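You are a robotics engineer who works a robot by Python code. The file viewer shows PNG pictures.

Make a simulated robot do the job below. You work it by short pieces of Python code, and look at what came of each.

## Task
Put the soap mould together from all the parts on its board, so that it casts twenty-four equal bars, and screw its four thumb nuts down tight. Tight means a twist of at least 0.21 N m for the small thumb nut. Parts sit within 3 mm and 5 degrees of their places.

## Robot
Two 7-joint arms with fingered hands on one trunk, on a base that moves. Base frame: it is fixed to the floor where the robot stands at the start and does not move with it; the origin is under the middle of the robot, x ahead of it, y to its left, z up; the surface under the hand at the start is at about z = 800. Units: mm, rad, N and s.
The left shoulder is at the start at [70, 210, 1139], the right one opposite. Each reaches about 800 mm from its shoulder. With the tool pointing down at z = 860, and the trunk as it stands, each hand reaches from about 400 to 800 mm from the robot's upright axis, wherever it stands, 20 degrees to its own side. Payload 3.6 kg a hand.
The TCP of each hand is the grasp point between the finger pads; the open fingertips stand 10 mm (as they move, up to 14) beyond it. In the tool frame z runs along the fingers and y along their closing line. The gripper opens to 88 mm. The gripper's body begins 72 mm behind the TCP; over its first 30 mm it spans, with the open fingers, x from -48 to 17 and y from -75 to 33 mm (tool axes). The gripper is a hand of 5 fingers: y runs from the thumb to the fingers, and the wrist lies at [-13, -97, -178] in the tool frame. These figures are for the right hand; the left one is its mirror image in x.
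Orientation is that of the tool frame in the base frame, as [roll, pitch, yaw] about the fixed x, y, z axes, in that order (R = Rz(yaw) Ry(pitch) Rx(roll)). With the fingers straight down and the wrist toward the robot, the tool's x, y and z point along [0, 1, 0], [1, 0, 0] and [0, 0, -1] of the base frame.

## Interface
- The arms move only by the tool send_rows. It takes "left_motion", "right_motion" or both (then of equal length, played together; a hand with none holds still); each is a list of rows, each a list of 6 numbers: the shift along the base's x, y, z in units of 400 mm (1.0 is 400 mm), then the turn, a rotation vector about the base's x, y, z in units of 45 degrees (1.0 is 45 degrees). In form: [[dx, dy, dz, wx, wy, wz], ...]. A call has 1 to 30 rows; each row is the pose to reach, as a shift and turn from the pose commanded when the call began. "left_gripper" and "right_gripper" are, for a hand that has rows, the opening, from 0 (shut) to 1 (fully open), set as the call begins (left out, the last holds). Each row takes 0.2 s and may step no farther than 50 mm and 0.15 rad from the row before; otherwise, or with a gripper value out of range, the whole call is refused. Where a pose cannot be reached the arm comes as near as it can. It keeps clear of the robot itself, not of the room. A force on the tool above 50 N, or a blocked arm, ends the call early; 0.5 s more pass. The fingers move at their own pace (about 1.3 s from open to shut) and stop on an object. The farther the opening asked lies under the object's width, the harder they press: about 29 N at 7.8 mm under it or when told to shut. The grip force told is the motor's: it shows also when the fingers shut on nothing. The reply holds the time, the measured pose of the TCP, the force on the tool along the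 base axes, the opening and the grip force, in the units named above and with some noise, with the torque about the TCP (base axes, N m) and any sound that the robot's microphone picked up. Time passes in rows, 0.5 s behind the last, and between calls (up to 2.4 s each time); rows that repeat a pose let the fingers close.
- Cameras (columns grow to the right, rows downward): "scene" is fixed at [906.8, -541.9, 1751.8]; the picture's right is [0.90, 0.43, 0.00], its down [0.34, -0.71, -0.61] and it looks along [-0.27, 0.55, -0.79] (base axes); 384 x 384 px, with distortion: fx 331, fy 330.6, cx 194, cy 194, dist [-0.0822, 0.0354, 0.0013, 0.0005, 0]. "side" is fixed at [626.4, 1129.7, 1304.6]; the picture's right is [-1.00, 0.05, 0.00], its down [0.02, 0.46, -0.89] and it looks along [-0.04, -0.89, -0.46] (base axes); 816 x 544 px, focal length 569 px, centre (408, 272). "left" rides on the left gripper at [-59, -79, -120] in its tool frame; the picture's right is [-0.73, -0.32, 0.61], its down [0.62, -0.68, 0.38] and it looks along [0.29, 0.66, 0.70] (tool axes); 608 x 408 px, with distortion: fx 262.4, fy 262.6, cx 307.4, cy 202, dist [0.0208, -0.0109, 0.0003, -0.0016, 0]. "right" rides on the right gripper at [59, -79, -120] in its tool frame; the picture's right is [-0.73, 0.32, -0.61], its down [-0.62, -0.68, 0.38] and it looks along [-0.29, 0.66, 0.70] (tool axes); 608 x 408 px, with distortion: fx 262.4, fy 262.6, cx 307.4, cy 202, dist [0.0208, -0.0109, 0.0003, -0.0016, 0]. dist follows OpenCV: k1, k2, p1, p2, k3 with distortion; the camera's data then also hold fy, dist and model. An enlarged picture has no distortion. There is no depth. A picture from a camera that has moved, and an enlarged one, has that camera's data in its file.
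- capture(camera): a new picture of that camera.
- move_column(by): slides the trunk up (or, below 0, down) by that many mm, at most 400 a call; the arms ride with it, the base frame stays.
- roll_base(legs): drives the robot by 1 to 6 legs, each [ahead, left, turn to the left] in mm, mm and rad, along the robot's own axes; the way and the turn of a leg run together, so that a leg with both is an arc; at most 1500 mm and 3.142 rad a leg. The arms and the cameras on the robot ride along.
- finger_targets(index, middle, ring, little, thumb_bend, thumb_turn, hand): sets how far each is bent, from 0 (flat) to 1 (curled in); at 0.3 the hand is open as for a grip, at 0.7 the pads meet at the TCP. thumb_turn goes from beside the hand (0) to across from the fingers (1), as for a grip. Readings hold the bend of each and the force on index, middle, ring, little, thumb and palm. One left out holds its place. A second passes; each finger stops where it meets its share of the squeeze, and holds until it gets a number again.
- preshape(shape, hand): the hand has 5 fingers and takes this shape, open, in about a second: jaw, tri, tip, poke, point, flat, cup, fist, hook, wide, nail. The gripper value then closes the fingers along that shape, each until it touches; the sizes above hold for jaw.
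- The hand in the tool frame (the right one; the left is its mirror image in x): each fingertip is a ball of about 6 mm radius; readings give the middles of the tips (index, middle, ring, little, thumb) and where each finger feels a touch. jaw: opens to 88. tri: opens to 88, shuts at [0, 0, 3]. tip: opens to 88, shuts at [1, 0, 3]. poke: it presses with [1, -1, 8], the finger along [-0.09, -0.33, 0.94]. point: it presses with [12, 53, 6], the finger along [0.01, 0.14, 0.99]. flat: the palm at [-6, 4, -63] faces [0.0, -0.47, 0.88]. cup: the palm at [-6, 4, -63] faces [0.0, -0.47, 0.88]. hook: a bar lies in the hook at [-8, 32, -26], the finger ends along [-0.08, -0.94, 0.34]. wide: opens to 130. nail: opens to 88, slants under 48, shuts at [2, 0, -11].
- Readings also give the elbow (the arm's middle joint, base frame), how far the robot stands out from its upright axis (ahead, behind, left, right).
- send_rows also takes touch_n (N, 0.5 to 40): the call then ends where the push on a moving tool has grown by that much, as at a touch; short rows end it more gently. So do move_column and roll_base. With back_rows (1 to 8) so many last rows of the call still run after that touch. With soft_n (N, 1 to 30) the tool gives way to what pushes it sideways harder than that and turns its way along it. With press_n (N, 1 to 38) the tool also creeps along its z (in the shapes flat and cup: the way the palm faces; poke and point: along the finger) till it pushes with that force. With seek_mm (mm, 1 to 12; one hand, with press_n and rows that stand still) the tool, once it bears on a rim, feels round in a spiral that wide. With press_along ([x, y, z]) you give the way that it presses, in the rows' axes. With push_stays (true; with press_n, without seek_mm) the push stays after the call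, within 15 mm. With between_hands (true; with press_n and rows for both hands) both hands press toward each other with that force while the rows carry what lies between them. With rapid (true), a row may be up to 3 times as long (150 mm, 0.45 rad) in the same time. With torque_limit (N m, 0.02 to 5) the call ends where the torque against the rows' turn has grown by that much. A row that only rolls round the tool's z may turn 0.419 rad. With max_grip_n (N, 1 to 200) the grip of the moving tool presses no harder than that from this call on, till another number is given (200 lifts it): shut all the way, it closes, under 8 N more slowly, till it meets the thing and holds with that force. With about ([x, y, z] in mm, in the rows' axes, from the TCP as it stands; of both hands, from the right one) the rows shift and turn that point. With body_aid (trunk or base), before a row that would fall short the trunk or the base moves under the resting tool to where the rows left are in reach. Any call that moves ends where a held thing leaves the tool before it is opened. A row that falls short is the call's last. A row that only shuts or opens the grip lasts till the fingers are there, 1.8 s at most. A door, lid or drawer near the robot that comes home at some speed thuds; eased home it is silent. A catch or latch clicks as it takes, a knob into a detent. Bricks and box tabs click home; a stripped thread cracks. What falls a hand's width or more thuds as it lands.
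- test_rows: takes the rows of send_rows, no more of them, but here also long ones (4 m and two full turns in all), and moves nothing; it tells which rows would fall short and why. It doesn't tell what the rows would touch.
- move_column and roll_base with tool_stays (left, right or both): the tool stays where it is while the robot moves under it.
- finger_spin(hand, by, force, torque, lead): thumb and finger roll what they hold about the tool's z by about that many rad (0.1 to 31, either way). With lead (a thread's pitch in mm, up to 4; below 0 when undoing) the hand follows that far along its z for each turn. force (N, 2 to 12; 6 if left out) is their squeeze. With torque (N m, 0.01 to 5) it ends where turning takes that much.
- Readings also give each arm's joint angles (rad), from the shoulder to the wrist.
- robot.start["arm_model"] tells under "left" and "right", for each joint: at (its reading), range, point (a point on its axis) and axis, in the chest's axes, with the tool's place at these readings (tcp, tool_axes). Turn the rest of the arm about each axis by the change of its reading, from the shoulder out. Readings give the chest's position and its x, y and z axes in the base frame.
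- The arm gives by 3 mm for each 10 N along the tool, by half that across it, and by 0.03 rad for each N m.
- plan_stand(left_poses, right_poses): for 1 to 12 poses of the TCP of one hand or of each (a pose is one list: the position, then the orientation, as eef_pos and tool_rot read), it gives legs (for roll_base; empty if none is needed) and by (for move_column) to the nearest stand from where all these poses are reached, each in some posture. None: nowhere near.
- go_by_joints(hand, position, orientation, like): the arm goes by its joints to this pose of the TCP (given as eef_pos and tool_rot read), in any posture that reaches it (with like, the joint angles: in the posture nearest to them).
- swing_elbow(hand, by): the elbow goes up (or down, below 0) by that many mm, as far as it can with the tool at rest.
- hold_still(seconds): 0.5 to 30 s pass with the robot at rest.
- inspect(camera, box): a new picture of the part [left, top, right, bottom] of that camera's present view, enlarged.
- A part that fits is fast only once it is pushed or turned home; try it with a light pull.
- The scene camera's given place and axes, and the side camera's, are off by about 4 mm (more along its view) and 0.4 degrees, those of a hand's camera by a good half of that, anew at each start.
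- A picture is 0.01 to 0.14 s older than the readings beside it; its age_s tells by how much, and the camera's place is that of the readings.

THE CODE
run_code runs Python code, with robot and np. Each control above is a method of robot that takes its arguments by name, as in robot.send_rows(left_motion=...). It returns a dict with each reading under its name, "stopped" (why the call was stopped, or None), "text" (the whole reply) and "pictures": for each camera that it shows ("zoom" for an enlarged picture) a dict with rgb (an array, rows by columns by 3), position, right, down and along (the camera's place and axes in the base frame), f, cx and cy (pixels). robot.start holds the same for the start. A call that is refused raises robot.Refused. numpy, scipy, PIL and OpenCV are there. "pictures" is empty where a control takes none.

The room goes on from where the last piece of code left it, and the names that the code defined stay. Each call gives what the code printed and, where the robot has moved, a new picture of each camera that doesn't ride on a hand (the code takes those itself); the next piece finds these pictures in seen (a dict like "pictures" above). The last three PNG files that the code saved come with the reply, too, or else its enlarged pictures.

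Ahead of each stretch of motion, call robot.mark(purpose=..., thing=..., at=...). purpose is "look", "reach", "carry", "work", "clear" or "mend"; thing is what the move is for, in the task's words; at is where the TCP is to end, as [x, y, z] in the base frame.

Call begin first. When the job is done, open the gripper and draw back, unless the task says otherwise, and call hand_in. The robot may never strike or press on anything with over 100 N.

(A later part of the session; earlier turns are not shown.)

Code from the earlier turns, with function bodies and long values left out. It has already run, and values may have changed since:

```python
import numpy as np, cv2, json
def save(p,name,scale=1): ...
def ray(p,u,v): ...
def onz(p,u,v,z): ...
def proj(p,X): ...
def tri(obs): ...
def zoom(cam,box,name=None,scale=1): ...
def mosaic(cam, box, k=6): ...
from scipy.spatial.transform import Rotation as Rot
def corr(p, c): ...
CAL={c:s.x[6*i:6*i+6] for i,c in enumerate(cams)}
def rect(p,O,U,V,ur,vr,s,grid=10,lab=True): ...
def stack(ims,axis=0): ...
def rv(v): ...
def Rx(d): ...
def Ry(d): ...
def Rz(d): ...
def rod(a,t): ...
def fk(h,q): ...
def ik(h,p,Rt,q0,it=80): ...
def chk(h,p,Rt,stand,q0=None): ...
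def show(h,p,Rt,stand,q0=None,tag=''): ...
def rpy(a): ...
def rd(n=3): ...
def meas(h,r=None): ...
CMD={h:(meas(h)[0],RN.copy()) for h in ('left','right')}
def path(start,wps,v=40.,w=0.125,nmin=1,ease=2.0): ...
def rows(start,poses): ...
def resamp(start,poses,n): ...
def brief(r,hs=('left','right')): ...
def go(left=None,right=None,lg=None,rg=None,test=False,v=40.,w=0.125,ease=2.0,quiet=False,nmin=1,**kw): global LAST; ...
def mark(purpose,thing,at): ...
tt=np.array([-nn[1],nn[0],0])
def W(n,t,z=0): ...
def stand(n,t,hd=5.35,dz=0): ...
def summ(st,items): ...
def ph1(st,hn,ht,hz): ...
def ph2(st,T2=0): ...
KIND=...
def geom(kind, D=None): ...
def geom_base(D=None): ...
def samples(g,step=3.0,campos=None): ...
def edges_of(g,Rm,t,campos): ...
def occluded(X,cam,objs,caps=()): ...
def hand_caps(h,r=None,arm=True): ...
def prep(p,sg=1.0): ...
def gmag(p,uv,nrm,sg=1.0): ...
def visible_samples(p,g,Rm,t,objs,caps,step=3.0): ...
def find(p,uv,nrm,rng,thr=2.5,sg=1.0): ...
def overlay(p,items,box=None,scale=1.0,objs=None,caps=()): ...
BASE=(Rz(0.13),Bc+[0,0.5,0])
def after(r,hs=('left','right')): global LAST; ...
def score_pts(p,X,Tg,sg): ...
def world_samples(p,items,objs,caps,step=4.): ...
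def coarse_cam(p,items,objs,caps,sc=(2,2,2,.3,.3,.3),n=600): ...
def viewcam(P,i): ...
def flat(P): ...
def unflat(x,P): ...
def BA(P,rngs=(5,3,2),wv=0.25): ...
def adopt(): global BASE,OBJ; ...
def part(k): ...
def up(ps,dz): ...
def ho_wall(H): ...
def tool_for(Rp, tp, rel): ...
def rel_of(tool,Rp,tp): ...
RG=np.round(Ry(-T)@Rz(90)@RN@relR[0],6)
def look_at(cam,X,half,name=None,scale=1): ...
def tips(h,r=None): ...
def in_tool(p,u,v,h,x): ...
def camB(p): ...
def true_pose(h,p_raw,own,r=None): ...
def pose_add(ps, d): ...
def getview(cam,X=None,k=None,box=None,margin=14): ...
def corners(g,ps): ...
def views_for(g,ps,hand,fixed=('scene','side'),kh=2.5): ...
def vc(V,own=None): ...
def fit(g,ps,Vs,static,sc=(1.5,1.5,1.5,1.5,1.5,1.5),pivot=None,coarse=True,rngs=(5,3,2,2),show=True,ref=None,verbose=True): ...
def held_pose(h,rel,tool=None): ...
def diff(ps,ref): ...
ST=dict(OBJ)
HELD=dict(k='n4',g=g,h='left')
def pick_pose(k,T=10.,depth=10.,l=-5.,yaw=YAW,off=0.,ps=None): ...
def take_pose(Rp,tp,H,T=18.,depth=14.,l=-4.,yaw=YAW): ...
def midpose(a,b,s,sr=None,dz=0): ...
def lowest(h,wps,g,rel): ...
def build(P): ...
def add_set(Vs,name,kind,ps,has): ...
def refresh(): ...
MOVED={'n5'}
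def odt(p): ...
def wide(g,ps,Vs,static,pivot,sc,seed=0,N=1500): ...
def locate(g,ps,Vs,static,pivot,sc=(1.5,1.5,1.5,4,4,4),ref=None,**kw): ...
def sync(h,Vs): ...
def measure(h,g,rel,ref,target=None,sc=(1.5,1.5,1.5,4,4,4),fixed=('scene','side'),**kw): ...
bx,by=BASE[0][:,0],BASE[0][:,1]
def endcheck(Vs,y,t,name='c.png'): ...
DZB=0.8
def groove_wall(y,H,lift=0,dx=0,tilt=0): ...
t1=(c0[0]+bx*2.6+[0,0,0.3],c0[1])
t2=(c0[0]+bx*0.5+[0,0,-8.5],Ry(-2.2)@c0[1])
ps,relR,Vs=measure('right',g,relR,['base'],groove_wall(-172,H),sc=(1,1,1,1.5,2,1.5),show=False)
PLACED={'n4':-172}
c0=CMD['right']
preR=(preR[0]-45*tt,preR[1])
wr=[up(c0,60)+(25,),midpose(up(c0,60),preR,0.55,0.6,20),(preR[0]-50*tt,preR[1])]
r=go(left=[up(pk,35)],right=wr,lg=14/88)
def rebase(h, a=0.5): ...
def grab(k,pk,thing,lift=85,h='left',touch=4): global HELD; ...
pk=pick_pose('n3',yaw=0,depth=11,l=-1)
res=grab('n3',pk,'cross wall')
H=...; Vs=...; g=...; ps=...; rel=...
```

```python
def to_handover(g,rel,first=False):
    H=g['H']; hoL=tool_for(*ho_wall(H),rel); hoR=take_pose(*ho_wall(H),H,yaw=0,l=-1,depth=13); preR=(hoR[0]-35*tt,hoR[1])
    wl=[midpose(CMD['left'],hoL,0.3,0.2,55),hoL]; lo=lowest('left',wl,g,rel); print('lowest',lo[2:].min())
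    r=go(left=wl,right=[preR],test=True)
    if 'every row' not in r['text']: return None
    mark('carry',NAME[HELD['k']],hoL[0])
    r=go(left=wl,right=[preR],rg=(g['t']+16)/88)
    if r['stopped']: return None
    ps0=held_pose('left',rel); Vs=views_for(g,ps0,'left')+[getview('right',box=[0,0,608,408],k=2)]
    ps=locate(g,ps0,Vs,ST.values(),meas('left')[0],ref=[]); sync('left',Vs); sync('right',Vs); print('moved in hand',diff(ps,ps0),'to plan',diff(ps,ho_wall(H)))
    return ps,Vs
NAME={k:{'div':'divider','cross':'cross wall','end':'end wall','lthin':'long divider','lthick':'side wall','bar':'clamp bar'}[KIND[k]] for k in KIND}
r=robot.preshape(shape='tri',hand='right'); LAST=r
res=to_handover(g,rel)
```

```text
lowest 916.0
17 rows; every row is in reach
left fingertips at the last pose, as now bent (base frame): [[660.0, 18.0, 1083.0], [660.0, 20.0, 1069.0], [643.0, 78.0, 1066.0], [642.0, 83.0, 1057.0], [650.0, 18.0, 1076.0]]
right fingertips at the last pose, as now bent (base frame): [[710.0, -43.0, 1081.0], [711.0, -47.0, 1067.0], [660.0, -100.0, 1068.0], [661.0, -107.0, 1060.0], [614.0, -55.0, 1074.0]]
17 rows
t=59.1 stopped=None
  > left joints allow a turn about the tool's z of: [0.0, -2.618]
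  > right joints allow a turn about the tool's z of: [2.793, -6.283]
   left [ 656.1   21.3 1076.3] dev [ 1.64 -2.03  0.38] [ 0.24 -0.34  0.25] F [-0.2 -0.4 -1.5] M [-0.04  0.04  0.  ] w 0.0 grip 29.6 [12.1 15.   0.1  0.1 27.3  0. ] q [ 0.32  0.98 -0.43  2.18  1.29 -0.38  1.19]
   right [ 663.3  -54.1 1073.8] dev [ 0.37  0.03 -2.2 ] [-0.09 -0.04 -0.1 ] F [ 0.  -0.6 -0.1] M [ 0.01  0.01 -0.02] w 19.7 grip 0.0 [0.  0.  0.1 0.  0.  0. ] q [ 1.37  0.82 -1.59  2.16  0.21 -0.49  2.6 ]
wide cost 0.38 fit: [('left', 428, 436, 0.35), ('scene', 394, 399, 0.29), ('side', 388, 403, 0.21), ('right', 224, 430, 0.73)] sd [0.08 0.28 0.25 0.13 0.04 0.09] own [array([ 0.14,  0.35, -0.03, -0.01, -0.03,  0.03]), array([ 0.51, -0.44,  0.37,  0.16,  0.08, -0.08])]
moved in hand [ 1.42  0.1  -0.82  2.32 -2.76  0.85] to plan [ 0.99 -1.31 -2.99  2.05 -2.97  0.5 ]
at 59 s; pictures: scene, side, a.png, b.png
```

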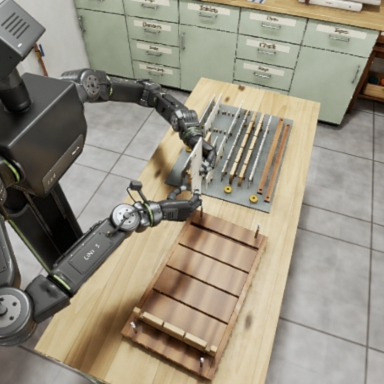

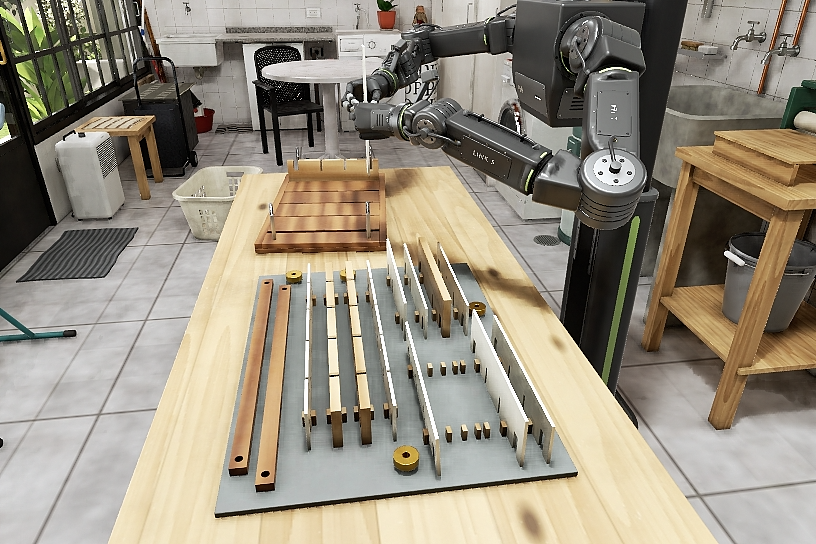

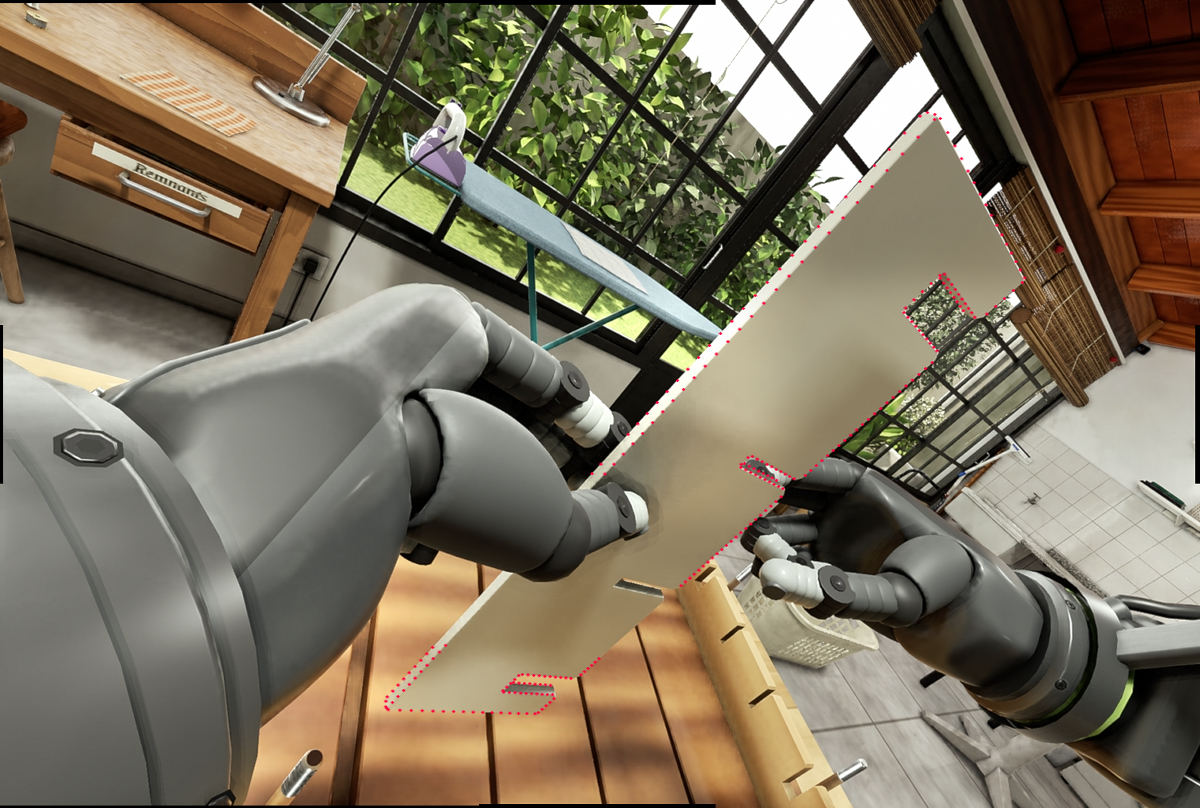

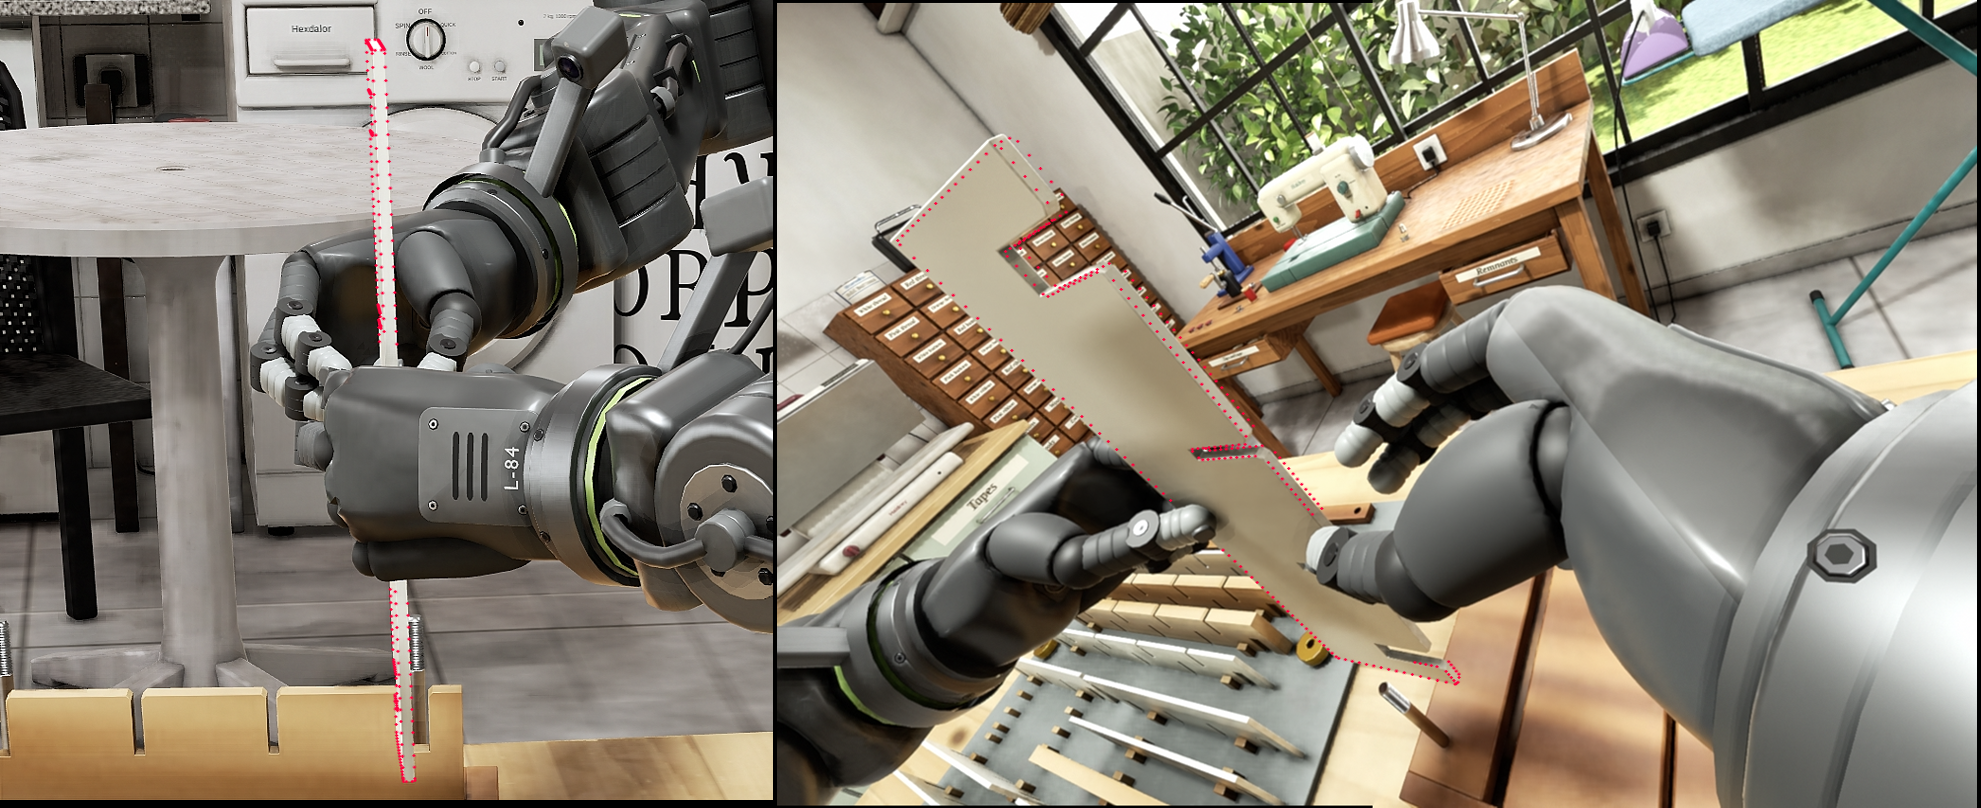

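```python
def fix_own(V,g,ps):
    V['own']=coarse_cam(vc(V,np.zeros(6)),[(g,)+ps],[(g,)+ps],V['caps'],sc=(1.2,1.2,1.2,.12,.12,.12)); return V['own']
def take_over(g,ps,Vs):
    H=g['H']; print('own right',fix_own(Vs[3],g,ps)); sync('right',Vs); nm=NAME[HELD['k']]
    hoR=take_pose(*ps,H,yaw=0,l=-1,depth=13); mark('reach',nm,hoR[0])
    r=go(right=[(hoR[0]+ps[0]@[0,0,-18],hoR[1]),hoR+(14,)],v=25,ease=1.0,quiet=True)
    if r['stopped']: brief(r); return None
    r=go(right=[CMD['right']],rg=0); print(np.array(r['right_fingertips'])[[0,1,4]],r['left_force'],r['left_wrist_torque'])
    if r['right_finger forces'][4]<12 or r['stopped']: return None
    relR=rel_of(CMD['right'],*ps); mark('clear',nm,CMD['left'][0]+60*tt)
    r=go(left=[CMD['left']],lg=(g['t']+12)/88,quiet=True); print(r['stopped'],r['right_finger forces'],r['right_force'])
    return relR
def to_groove(g,relR,y,left_goal,lg=None):
    H=g['H']; hv=tool_for(*groove_wall(y,H,12+22,-1.5,1.3),relR); c0=CMD['right']; a=(c0[0]-35*tt,c0[1])
    wr=[a,midpose(a,up(hv,75),0.6,0.7,25),up(hv,75),hv+(25,)]; print('lowest',lowest('right',wr,g,relR))
    c0=CMD['left']; wl=[(c0[0]+60*tt,c0[1])]+left_goal
    r=go(left=wl,right=wr,test=True)
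    if 'every row' not in r['text']: return None
    mark('carry',NAME[HELD['k']],hv[0]); r=go(left=wl,right=wr,lg=lg)
    if r['stopped']: return None
    return measure('right',g,relR,['base']+list(PLACED),groove_wall(y,H))
relR=take_over(g,*res)
if relR:
    pk=pick_pose('n2',yaw=0,depth=11,l=-1)
    res=to_groove(g,relR,-84,[up(pk,110),up(pk,35)])
```

```text
own right [ 1.81 -0.08  1.4   0.11 -0.01  0.05]
2 rows
t=61.8 stopped=None
  > right joints allow a turn about the tool's z of: [2.793, -6.283]
   right [ 656.9  -19.4 1074.6] dev [-2.4   2.86  2.4 ] [-0.01  0.24 -0.05] F [2.3 1.3 0.8] M [-0.01  0.05 -0.08] w 0.0 grip 28.7 [17.2 12.9  0.1  0.  27.9  0. ] q [ 1.24  0.7  -1.47  2.15  0.17 -0.61  2.6 ]
[[ 8.2  4.2  4.1]
 [-7.4  5.6  2.7]
 [ 1.7 -5.8  2.1]] [-2.4, -1.0, -1.0] [0.02, -0.01, 0.01]
None [14.7, 13.9, 0.1, 0.0, 28.7, 0.1] [0.0, 0.3, 0.1]
lowest [952. 951. 948. 942. 937. 933. 930. 929. 928. 929. 931. 933. 936. 937.
 934. 929. 925. 921. 912. 892. 868. 849. 843.]
23 rows; every row is in reach
left fingertips at the last pose, as now bent (base frame): [[501.0, 538.0, 895.0], [500.0, 551.0, 898.0], [479.0, 554.0, 952.0], [477.0, 563.0, 958.0], [472.0, 542.0, 898.0]]
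right fingertips at the last pose, as now bent (base frame): [[747.0, -245.0, 896.0], [761.0, -244.0, 902.0], [758.0, -253.0, 960.0], [765.0, -254.0, 967.0], [754.0, -255.0, 901.0]]
23 rows
t=68.9 stopped=None
  > left joints allow a turn about the tool's z of: [0.873, -1.222]
  > right joints allow a turn about the tool's z of: [0.349, -4.887]
   left [484.  543.9 899.9] dev [-2.82  1.24  1.35] [-0.35 -0.3   0.26] F [-0.5 -0.2 -0.3] M [-0.03  0.02  0.  ] w 19.1 grip 0.0 [0.  0.1 0.  0.1 0.  0.1] q [-0.64  1.07  0.79  1.51  1.3  -0.97 -0.48]
   right [ 754.1 -248.6  901.5] dev [-1.67  2.16  1.27] [-0.31  0.08 -0.16] F [0.1 0.3 0.1] M [-0.01  0.01 -0.01] w 0.0 grip 28.5 [15.7 12.6  0.   0.  28.3  0.1] q [ 1.79  0.78 -2.26  1.62 -0.84  0.44  1.86]
wide cost 0.28 fit: [('right', 431, 450, 0.41), ('scene', 339, 352, 0.25), ('side', 620, 623, 0.25)] sd [0.07 0.11 0.08 0.12 0.05 0.06] own [array([ 1.07,  0.62,  0.16, -0.03,  0.08, -0.03])]
moved in hand [ 3.36  7.94 -1.33 -8.37  4.05  1.85] to target [  1.45   6.   -37.36  -8.67   2.75   1.93]
at 69 s; pictures: scene, side, a.png, b.png
```

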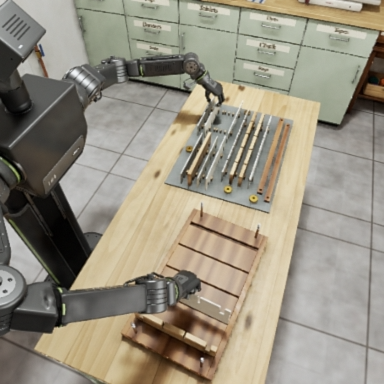

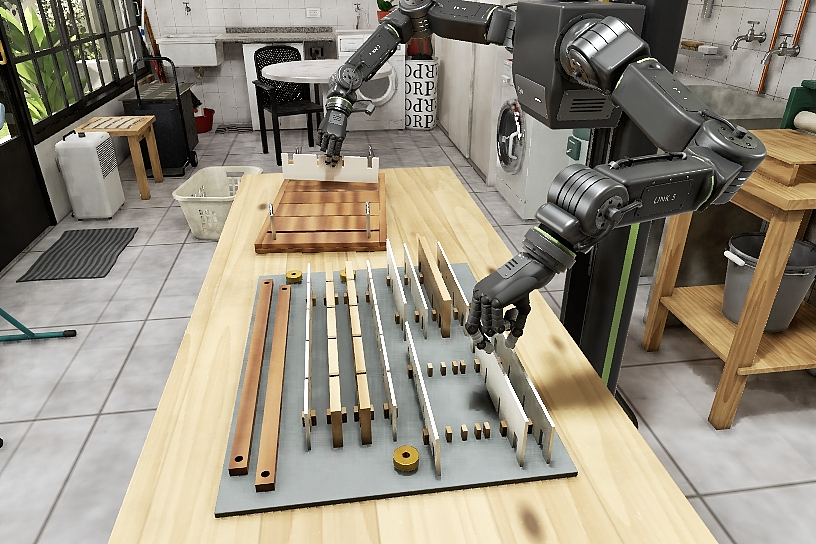

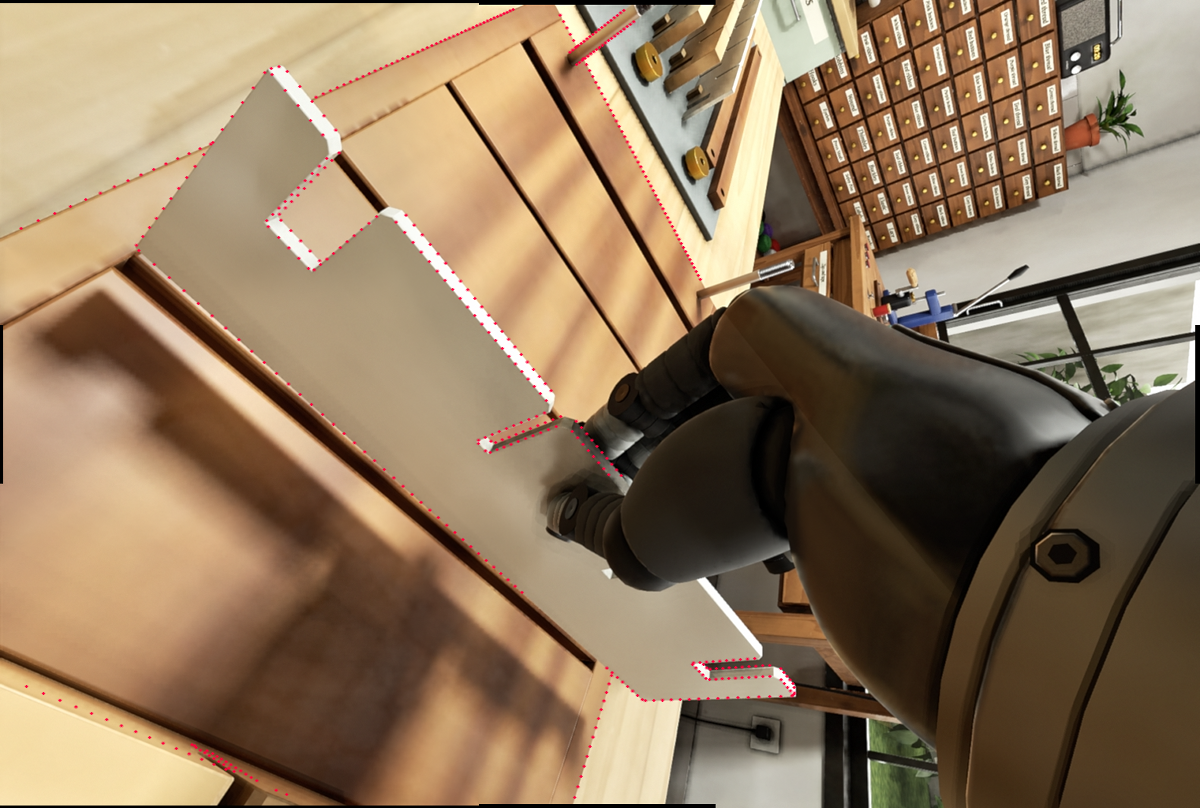

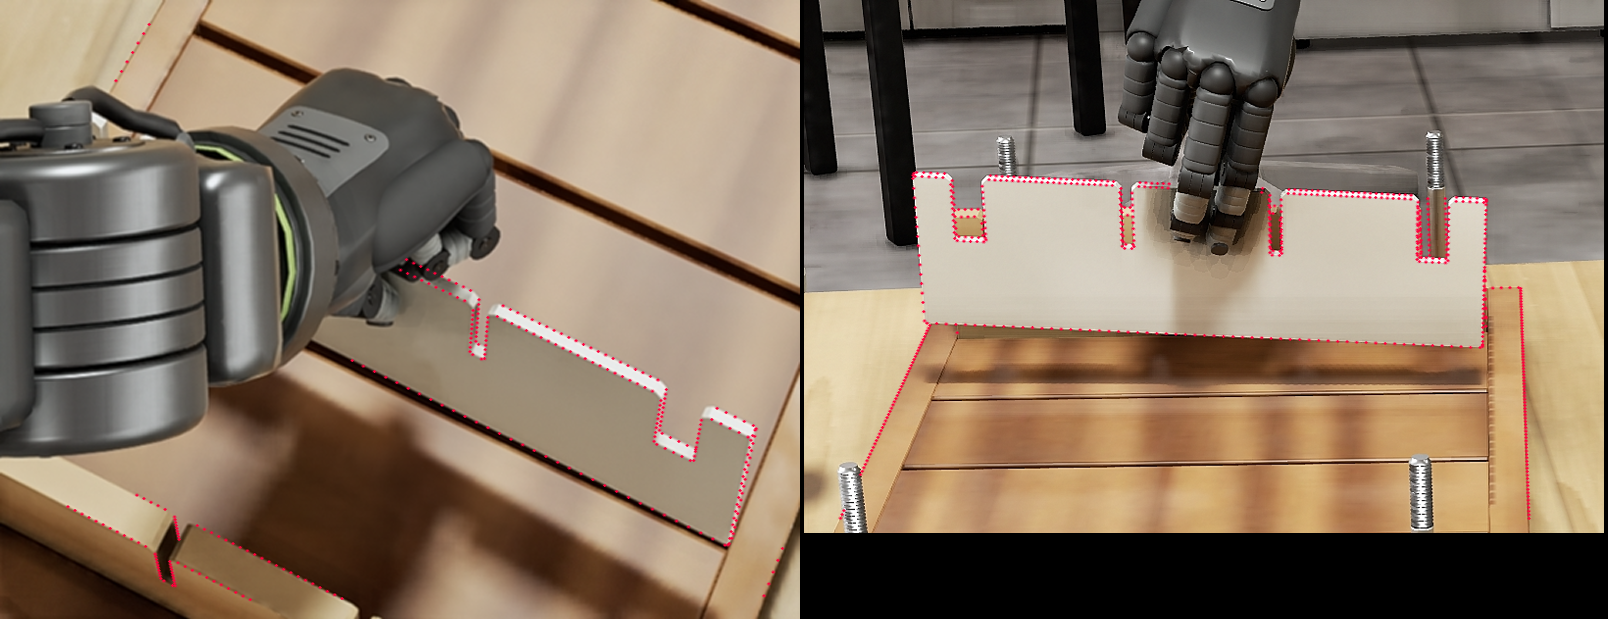

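```python
ps,relR,Vs=res
CAL['right']=CAL['right']+np.array([.45,.5,.25,0,0,0]); CAL['left']=CAL['left']+np.array([.1,.2,.3,0,0,0])
def pre_insert(g,relR,y):
    H=g['H']; w=groove_wall(y,H,17.5,-1.5,1.3); tg=tool_for(*w,relR); mark('carry',NAME[HELD['k']],tg[0])
    r=go(right=[midpose(CMD['right'],tg,0.5,0.9),tg],v=12,w=0.06,ease=1.0,quiet=True)
    return measure('right',g,relR,['base']+list(PLACED),w,sc=(1,1,1,2,1.5,1.5))
def insert(g,relR,y):
    H=g['H']; T_=lambda *a: tool_for(*groove_wall(y,H,*a),relR); end=T_(-2.0,0.6,0); mark('carry',NAME[HELD['k']],end[0])
    r=go(right=[T_(15.5,-1.5,1.3)+(2.5,),T_(11.3,-1.5,1.3)+(2.5,),T_(10.8,2.0,1.3)+(2.,),T_(6,1.6,0.3)+(2.5,),end+(3,)],ease=0,touch_n=8)
    return measure('right',g,relR,['base']+list(PLACED),groove_wall(y,H),sc=(1,1,1,1.5,1.5,1.))
ps,relR,Vs=pre_insert(g,relR,-84)
```

```text
wide cost 0.22 fit: [('right', 440, 450, 0.38), ('scene', 463, 475, 0.29), ('side', 619, 625, 0.29)] sd [0.07 0.08 0.08 0.12 0.05 0.05] own [array([-0.7 ,  0.24, -1.21, -0.05,  0.02, -0.03])]
moved in hand [ 1.86 -1.   -0.05 -0.17 -0.03  0.37] to target [-0.74  0.33 -0.65 -0.13  0.37  0.33]
at 70 s; pictures: scene, side, a.png, b.png
```

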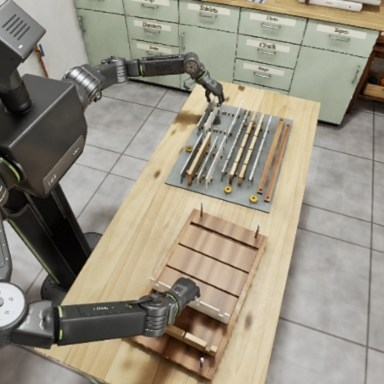

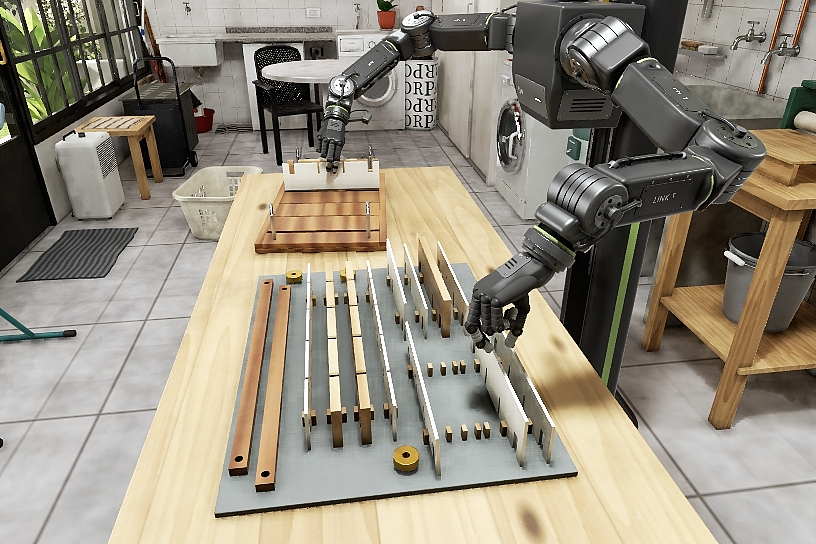

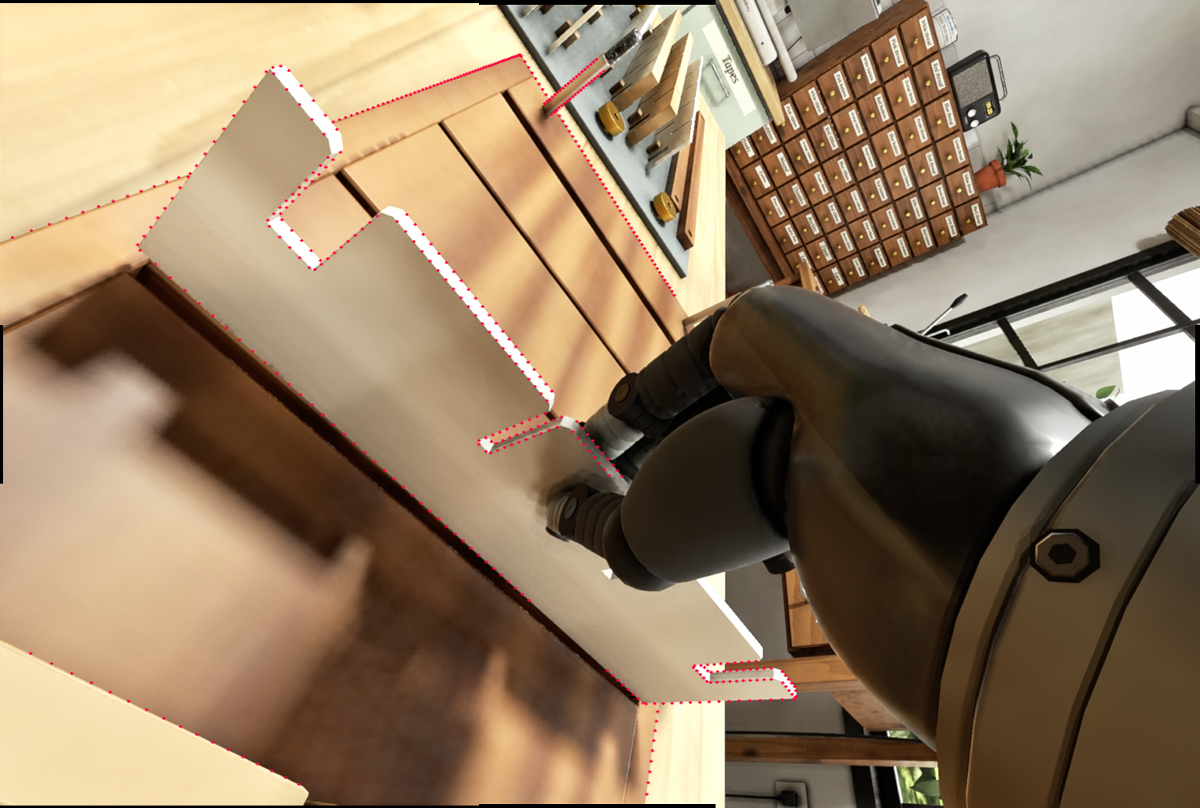

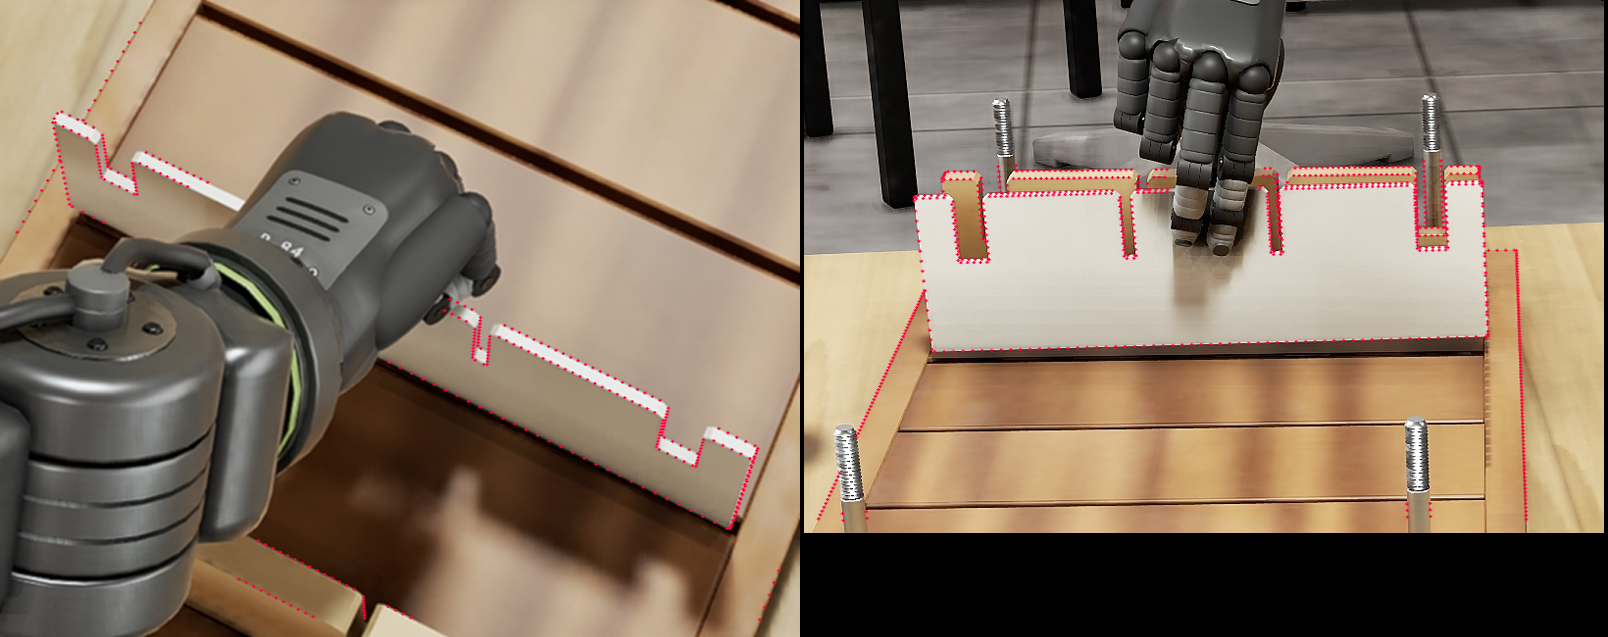

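```python
ps,relR,Vs=insert(g,relR,-84)
```

```text
10 rows
t=72.9 stopped=None
  > right joints allow a turn about the tool's z of: [3.316, -4.538]
   right [ 754.7 -250.   864.8] dev [-0.37  1.91  1.2 ] [0.11 0.35 0.28] F [-3.5 -0.7  5.1] M [-0.04  0.02  0.02] w 0.0 grip 28.6 [15.4 12.9  0.   0.  28.9  0. ] q [ 1.49  0.83 -1.99  1.44 -0.64  0.57  1.52]
wide cost 0.22 fit: [('right', 359, 368, 0.29), ('scene', 395, 407, 0.28), ('side', 513, 515, 0.39)] sd [0.07 0.08 0.09 0.27 0.06 0.05] own [array([ 0.23,  0.46,  0.44, -0.03, -0.03, -0.04])]
moved in hand [-0.23  1.63 -1.17 -0.43  0.31  0.3 ] to target [ 0.36 -0.36 -0.1  -0.38 -0.02  0.01]
at 73 s; pictures: scene, side, a.png, b.png
```

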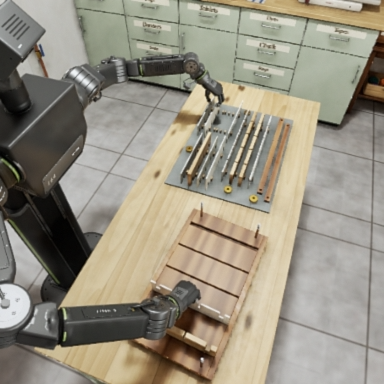

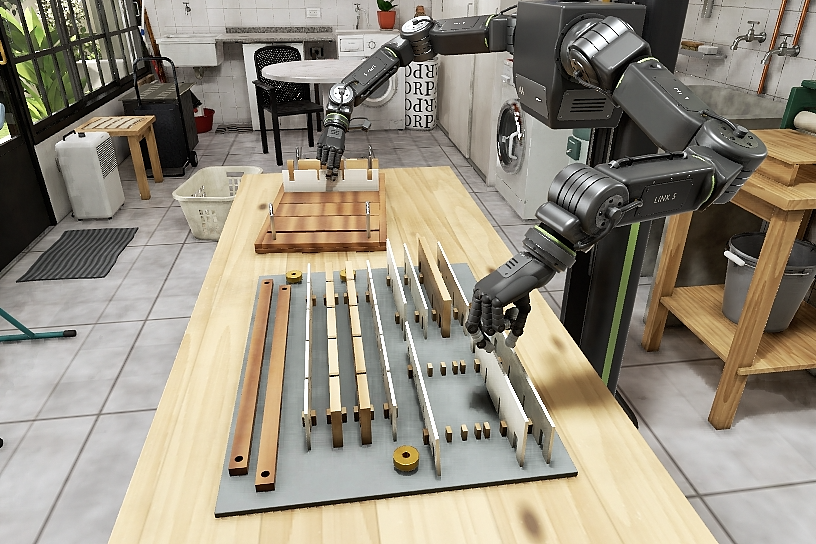

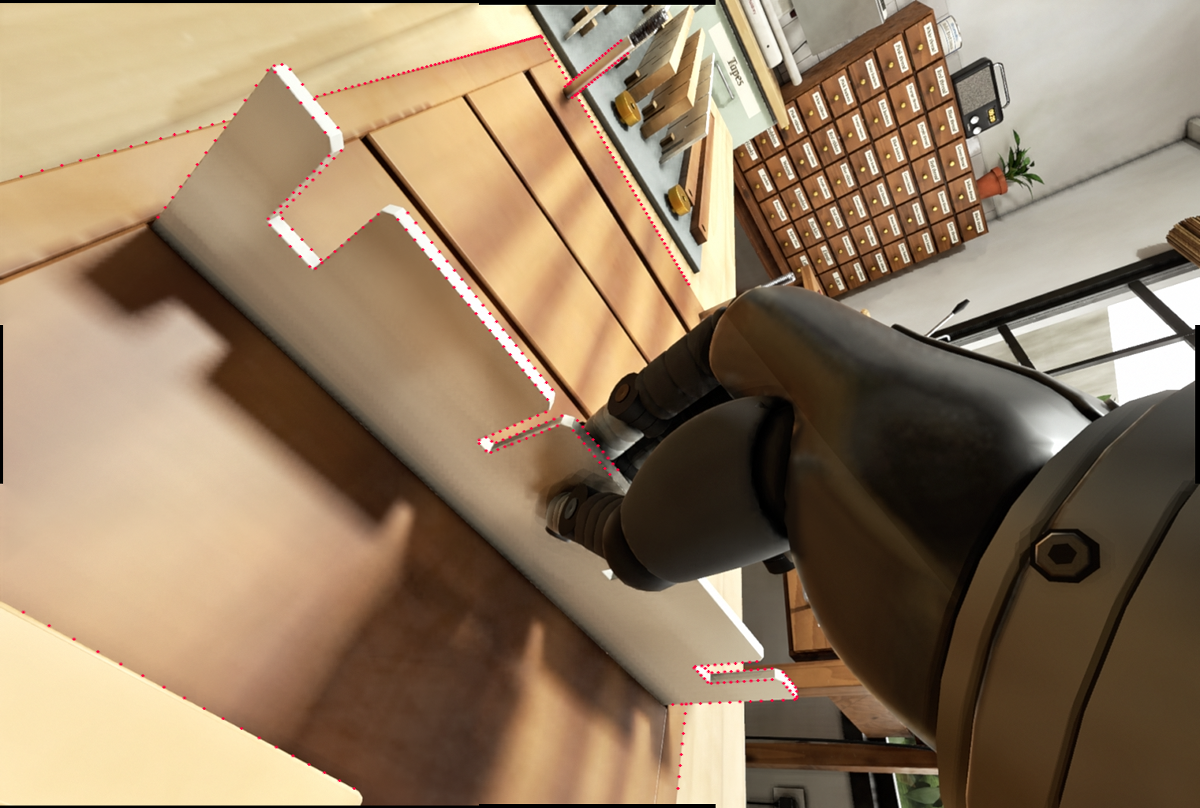

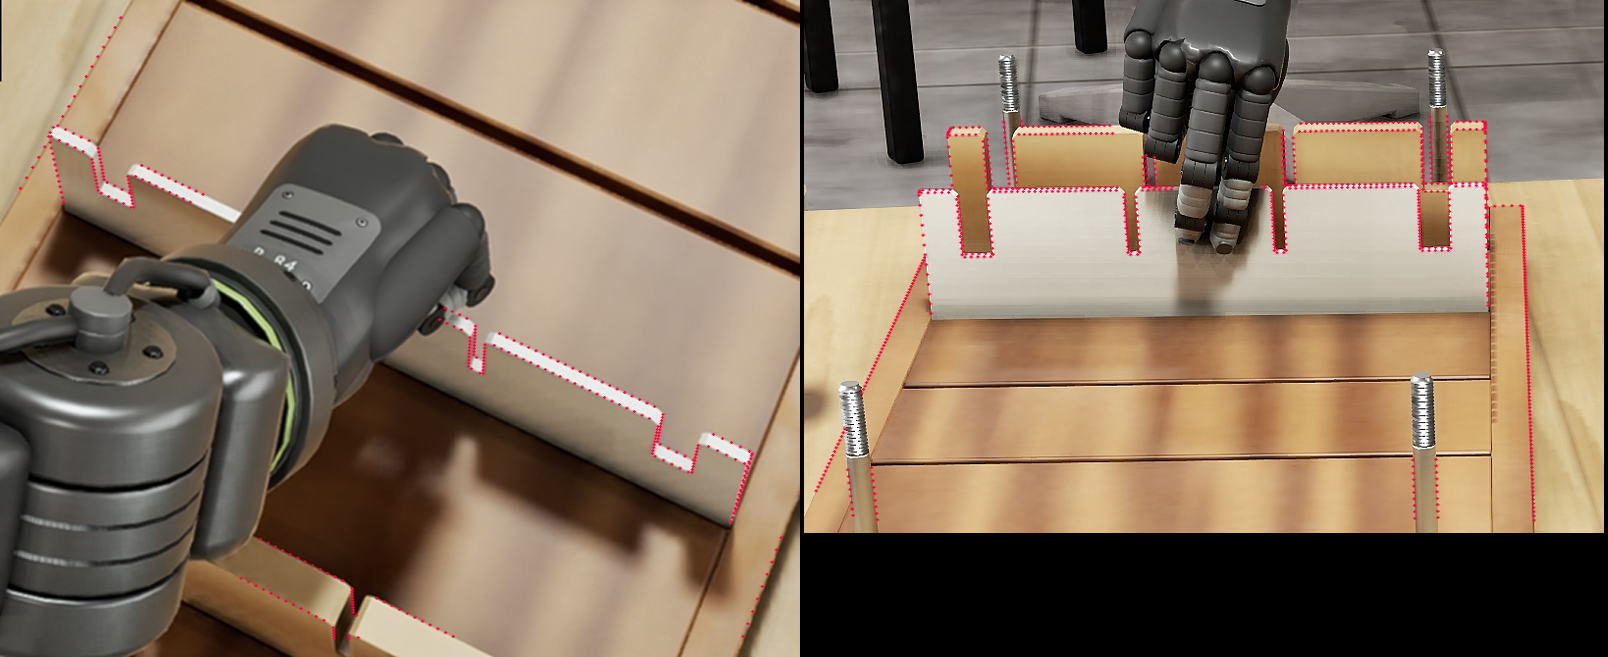

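```python
def self_locate(h,ref,k=2):
    V=getview(h,box=[0,0,608,408],k=k); st_=list(ST.values()); rf=[ST[x] for x in ref if x in ST]
    V['own']=coarse_cam(vc(V,np.zeros(6)),rf,st_,V['caps'],sc=(1,1,1,.13,.13,.13),n=700)
    old=CMD[h][0].copy(); sync(h,[V]); print('own',h,V['own'],'cmd shift',CMD[h][0]-old)
    save(overlay(vc(V),rf,None,0.9,st_,V['caps']),'c.png'); return V
def typical(rel,tilt=3.7,yaw=3.3):  # how a wall usually settles in the left hand
    R2=rel[0]@rv(np.radians([tilt,0,yaw])); c=-rel[0].T@rel[1]; return R2,-R2@c+rel[0]@[0,-1,0]
def next_cycle(k,y_prev,ref,depth=11,open_mm=None):
    global HELD
    kk=HELD['k']; ST[kk]=(HELD['g'],)+ps; MOVED.add(kk); PLACED[kk]=y_prev
    self_locate('left',ref)
    c0=CMD['right']; mark('clear',NAME[kk],c0[0]+[0,0,60]); go(right=[c0],rg=(HELD['g']['t']+16)/88,quiet=True)
    gk=ST[k][0]; H=gk['H']; pk=pick_pose(k,yaw=0,depth=depth,l=-1)
    hoR=take_pose(*ho_wall(H),H,yaw=0,l=-1,depth=13); wait=(hoR[0]-90*tt,hoR[1])
    wr=[up(c0,55)+(25,),midpose(up(c0,55),wait,0.55,0.6,25),wait]
    mark('reach',NAME[k],pk[0]); r=go(left=[pk],right=wr,lg=open_mm and open_mm/88)
    if r['stopped'] or np.abs(r['left_force']).max()>3: return None
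    r=go(left=[CMD['left']],lg=0); print(np.array(r['left_fingertips'])[[0,1,4]])
    if r['left_finger forces'][4]<10: return None
    gk,Rp,tp=ST.pop(k); rel=typical(rel_of(CMD['left'],Rp,tp)); HELD=dict(k=k,g=gk,rel=rel)
    hoL=tool_for(*ho_wall(H),rel); a=up(pk,85); wl=[up(pk,20)+(14,),a,midpose(a,hoL,0.3,0.2,55),hoL]; preR=(hoR[0]-35*tt,hoR[1]); print('lowest',lowest('left',wl,gk,rel))
    r=go(left=wl,right=[preR],test=True)
    if 'every row' not in r['text']: return None
    mark('carry',NAME[k],hoL[0]); r=go(left=wl,right=[preR],rg=(gk['t']+16)/88)
    if r['stopped']: return None
    ps0=held_pose('left',rel); Vs=views_for(gk,ps0,'left')+[getview('right',box=[0,0,608,408],k=2)]
    p2=locate(gk,ps0,Vs[:3],ST.values(),meas('left')[0],ref=[]); sync('left',Vs); print('moved in hand',diff(p2,ps0),'to plan',diff(p2,ho_wall(H)))
    return p2,Vs
res=next_cycle('n2',-84,['n2','n1','L1','L2','f4','f3','f2','f1'])
```

```text
own left [-0.22  0.03  0.81 -0.01 -0.01  0.02] cmd shift [-1.1   0.82  1.11]
20 rows
t=80.1 stopped=None
  > left joints allow a turn about the tool's z of: [1.047, -1.222]
  > right joints allow a turn about the tool's z of: [2.618, -2.269]
   left [487.  541.1 863.6] dev [ 0.18 -1.56  0.05] [0.22 0.34 0.01] F [ 0.3  0.  -0.2] M [ 0.    0.01 -0.02] w 19.1 grip 0.0 [0.1 0.1 0.1 0.  0.  0. ] q [-0.6   1.07  0.66  1.46  1.29 -0.87 -0.51]
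   right [ 669.2 -108.1 1075.6] dev [ 1.14  0.79 -0.4 ] [-0.17  0.17 -0.18] F [ 0.1 -0.2 -0.5] M [0.   0.01 0.02] w 21.7 grip 0.1 [0.  0.1 0.1 0.1 0.1 0. ] q [ 1.46  0.99 -1.69  2.19  0.2  -0.33  2.63]
2 rows
t=81.8 stopped=None
  > left joints allow a turn about the tool's z of: [1.047, -1.222]
   left [487.2 542.7 862.4] dev [ 0.38  0.04 -1.15] [ 0.29  0.29 -0.11] F [ 0.5  1.  -0.2] M [ 0.01 -0.06 -0.05] w 0.2 grip 28.9 [12.4 14.3  0.   0.1 26.3  0.1] q [-0.59  1.07  0.65  1.46  1.29 -0.87 -0.51]
[[-7.2  3.1  2. ]
 [ 7.3  3.2  3.1]
 [-0.6 -6.9  1.7]]
lowest [811. 823. 850. 883. 903. 915. 927. 940. 946. 942. 936. 932. 929. 929.
 930. 934. 939. 946. 953. 956.]
20 rows; every row is in reach
left fingertips at the last pose, as now bent (base frame): [[659.0, 20.0, 1083.0], [659.0, 22.0, 1069.0], [642.0, 74.0, 1064.0], [641.0, 81.0, 1056.0], [649.0, 20.0, 1075.0]]
right fingertips at the last pose, as now bent (base frame): [[679.0, -48.0, 1081.0], [679.0, -53.0, 1067.0], [662.0, -105.0, 1069.0], [663.0, -114.0, 1062.0], [646.0, -54.0, 1075.0]]
20 rows
t=87.7 stopped=None
  > left joints allow a turn about the tool's z of: [0.0, -2.618]
  > right joints allow a turn about the tool's z of: [2.793, -6.283]
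   left [ 654.7   23.7 1075. ] dev [ 0.06 -0.08 -0.94] [ 0.26  0.27 -0.16] F [ 0.6  0.5 -0.8] M [ 0.   -0.01  0.02] w 0.2 grip 28.8 [12.7 13.3  0.   0.  26.1  0. ] q [ 0.3   0.97 -0.39  2.18  1.35 -0.41  1.15]
   right [ 663.5  -54.  1074.2] dev [ 0.57  0.13 -1.8 ] [-0.17  0.17 -0.18] F [ 0.2  0.3 -0.2] M [0.01 0.04 0.  ] w 21.7 grip 0.1 [0. 0. 0. 0. 0. 0.] q [ 1.39  0.82 -1.61  2.16  0.22 -0.48  2.61]
wide cost 0.27 fit: [('left', 424, 428, 0.34), ('scene', 392, 395, 0.35), ('side', 385, 402, 0.25)] sd [0.08 0.31 0.22 0.15 0.04 0.1 ] own [array([ 0.38,  0.41, -0.05, -0.02,  0.02,  0.  ])]
moved in hand [ 0.5   1.53  2.02 -0.07 -0.6  -0.25] to plan [ 1.38  1.44  1.95  0.08 -0.88 -0.01]
at 88 s; pictures: scene, side, c.png, a.png, b.png
```

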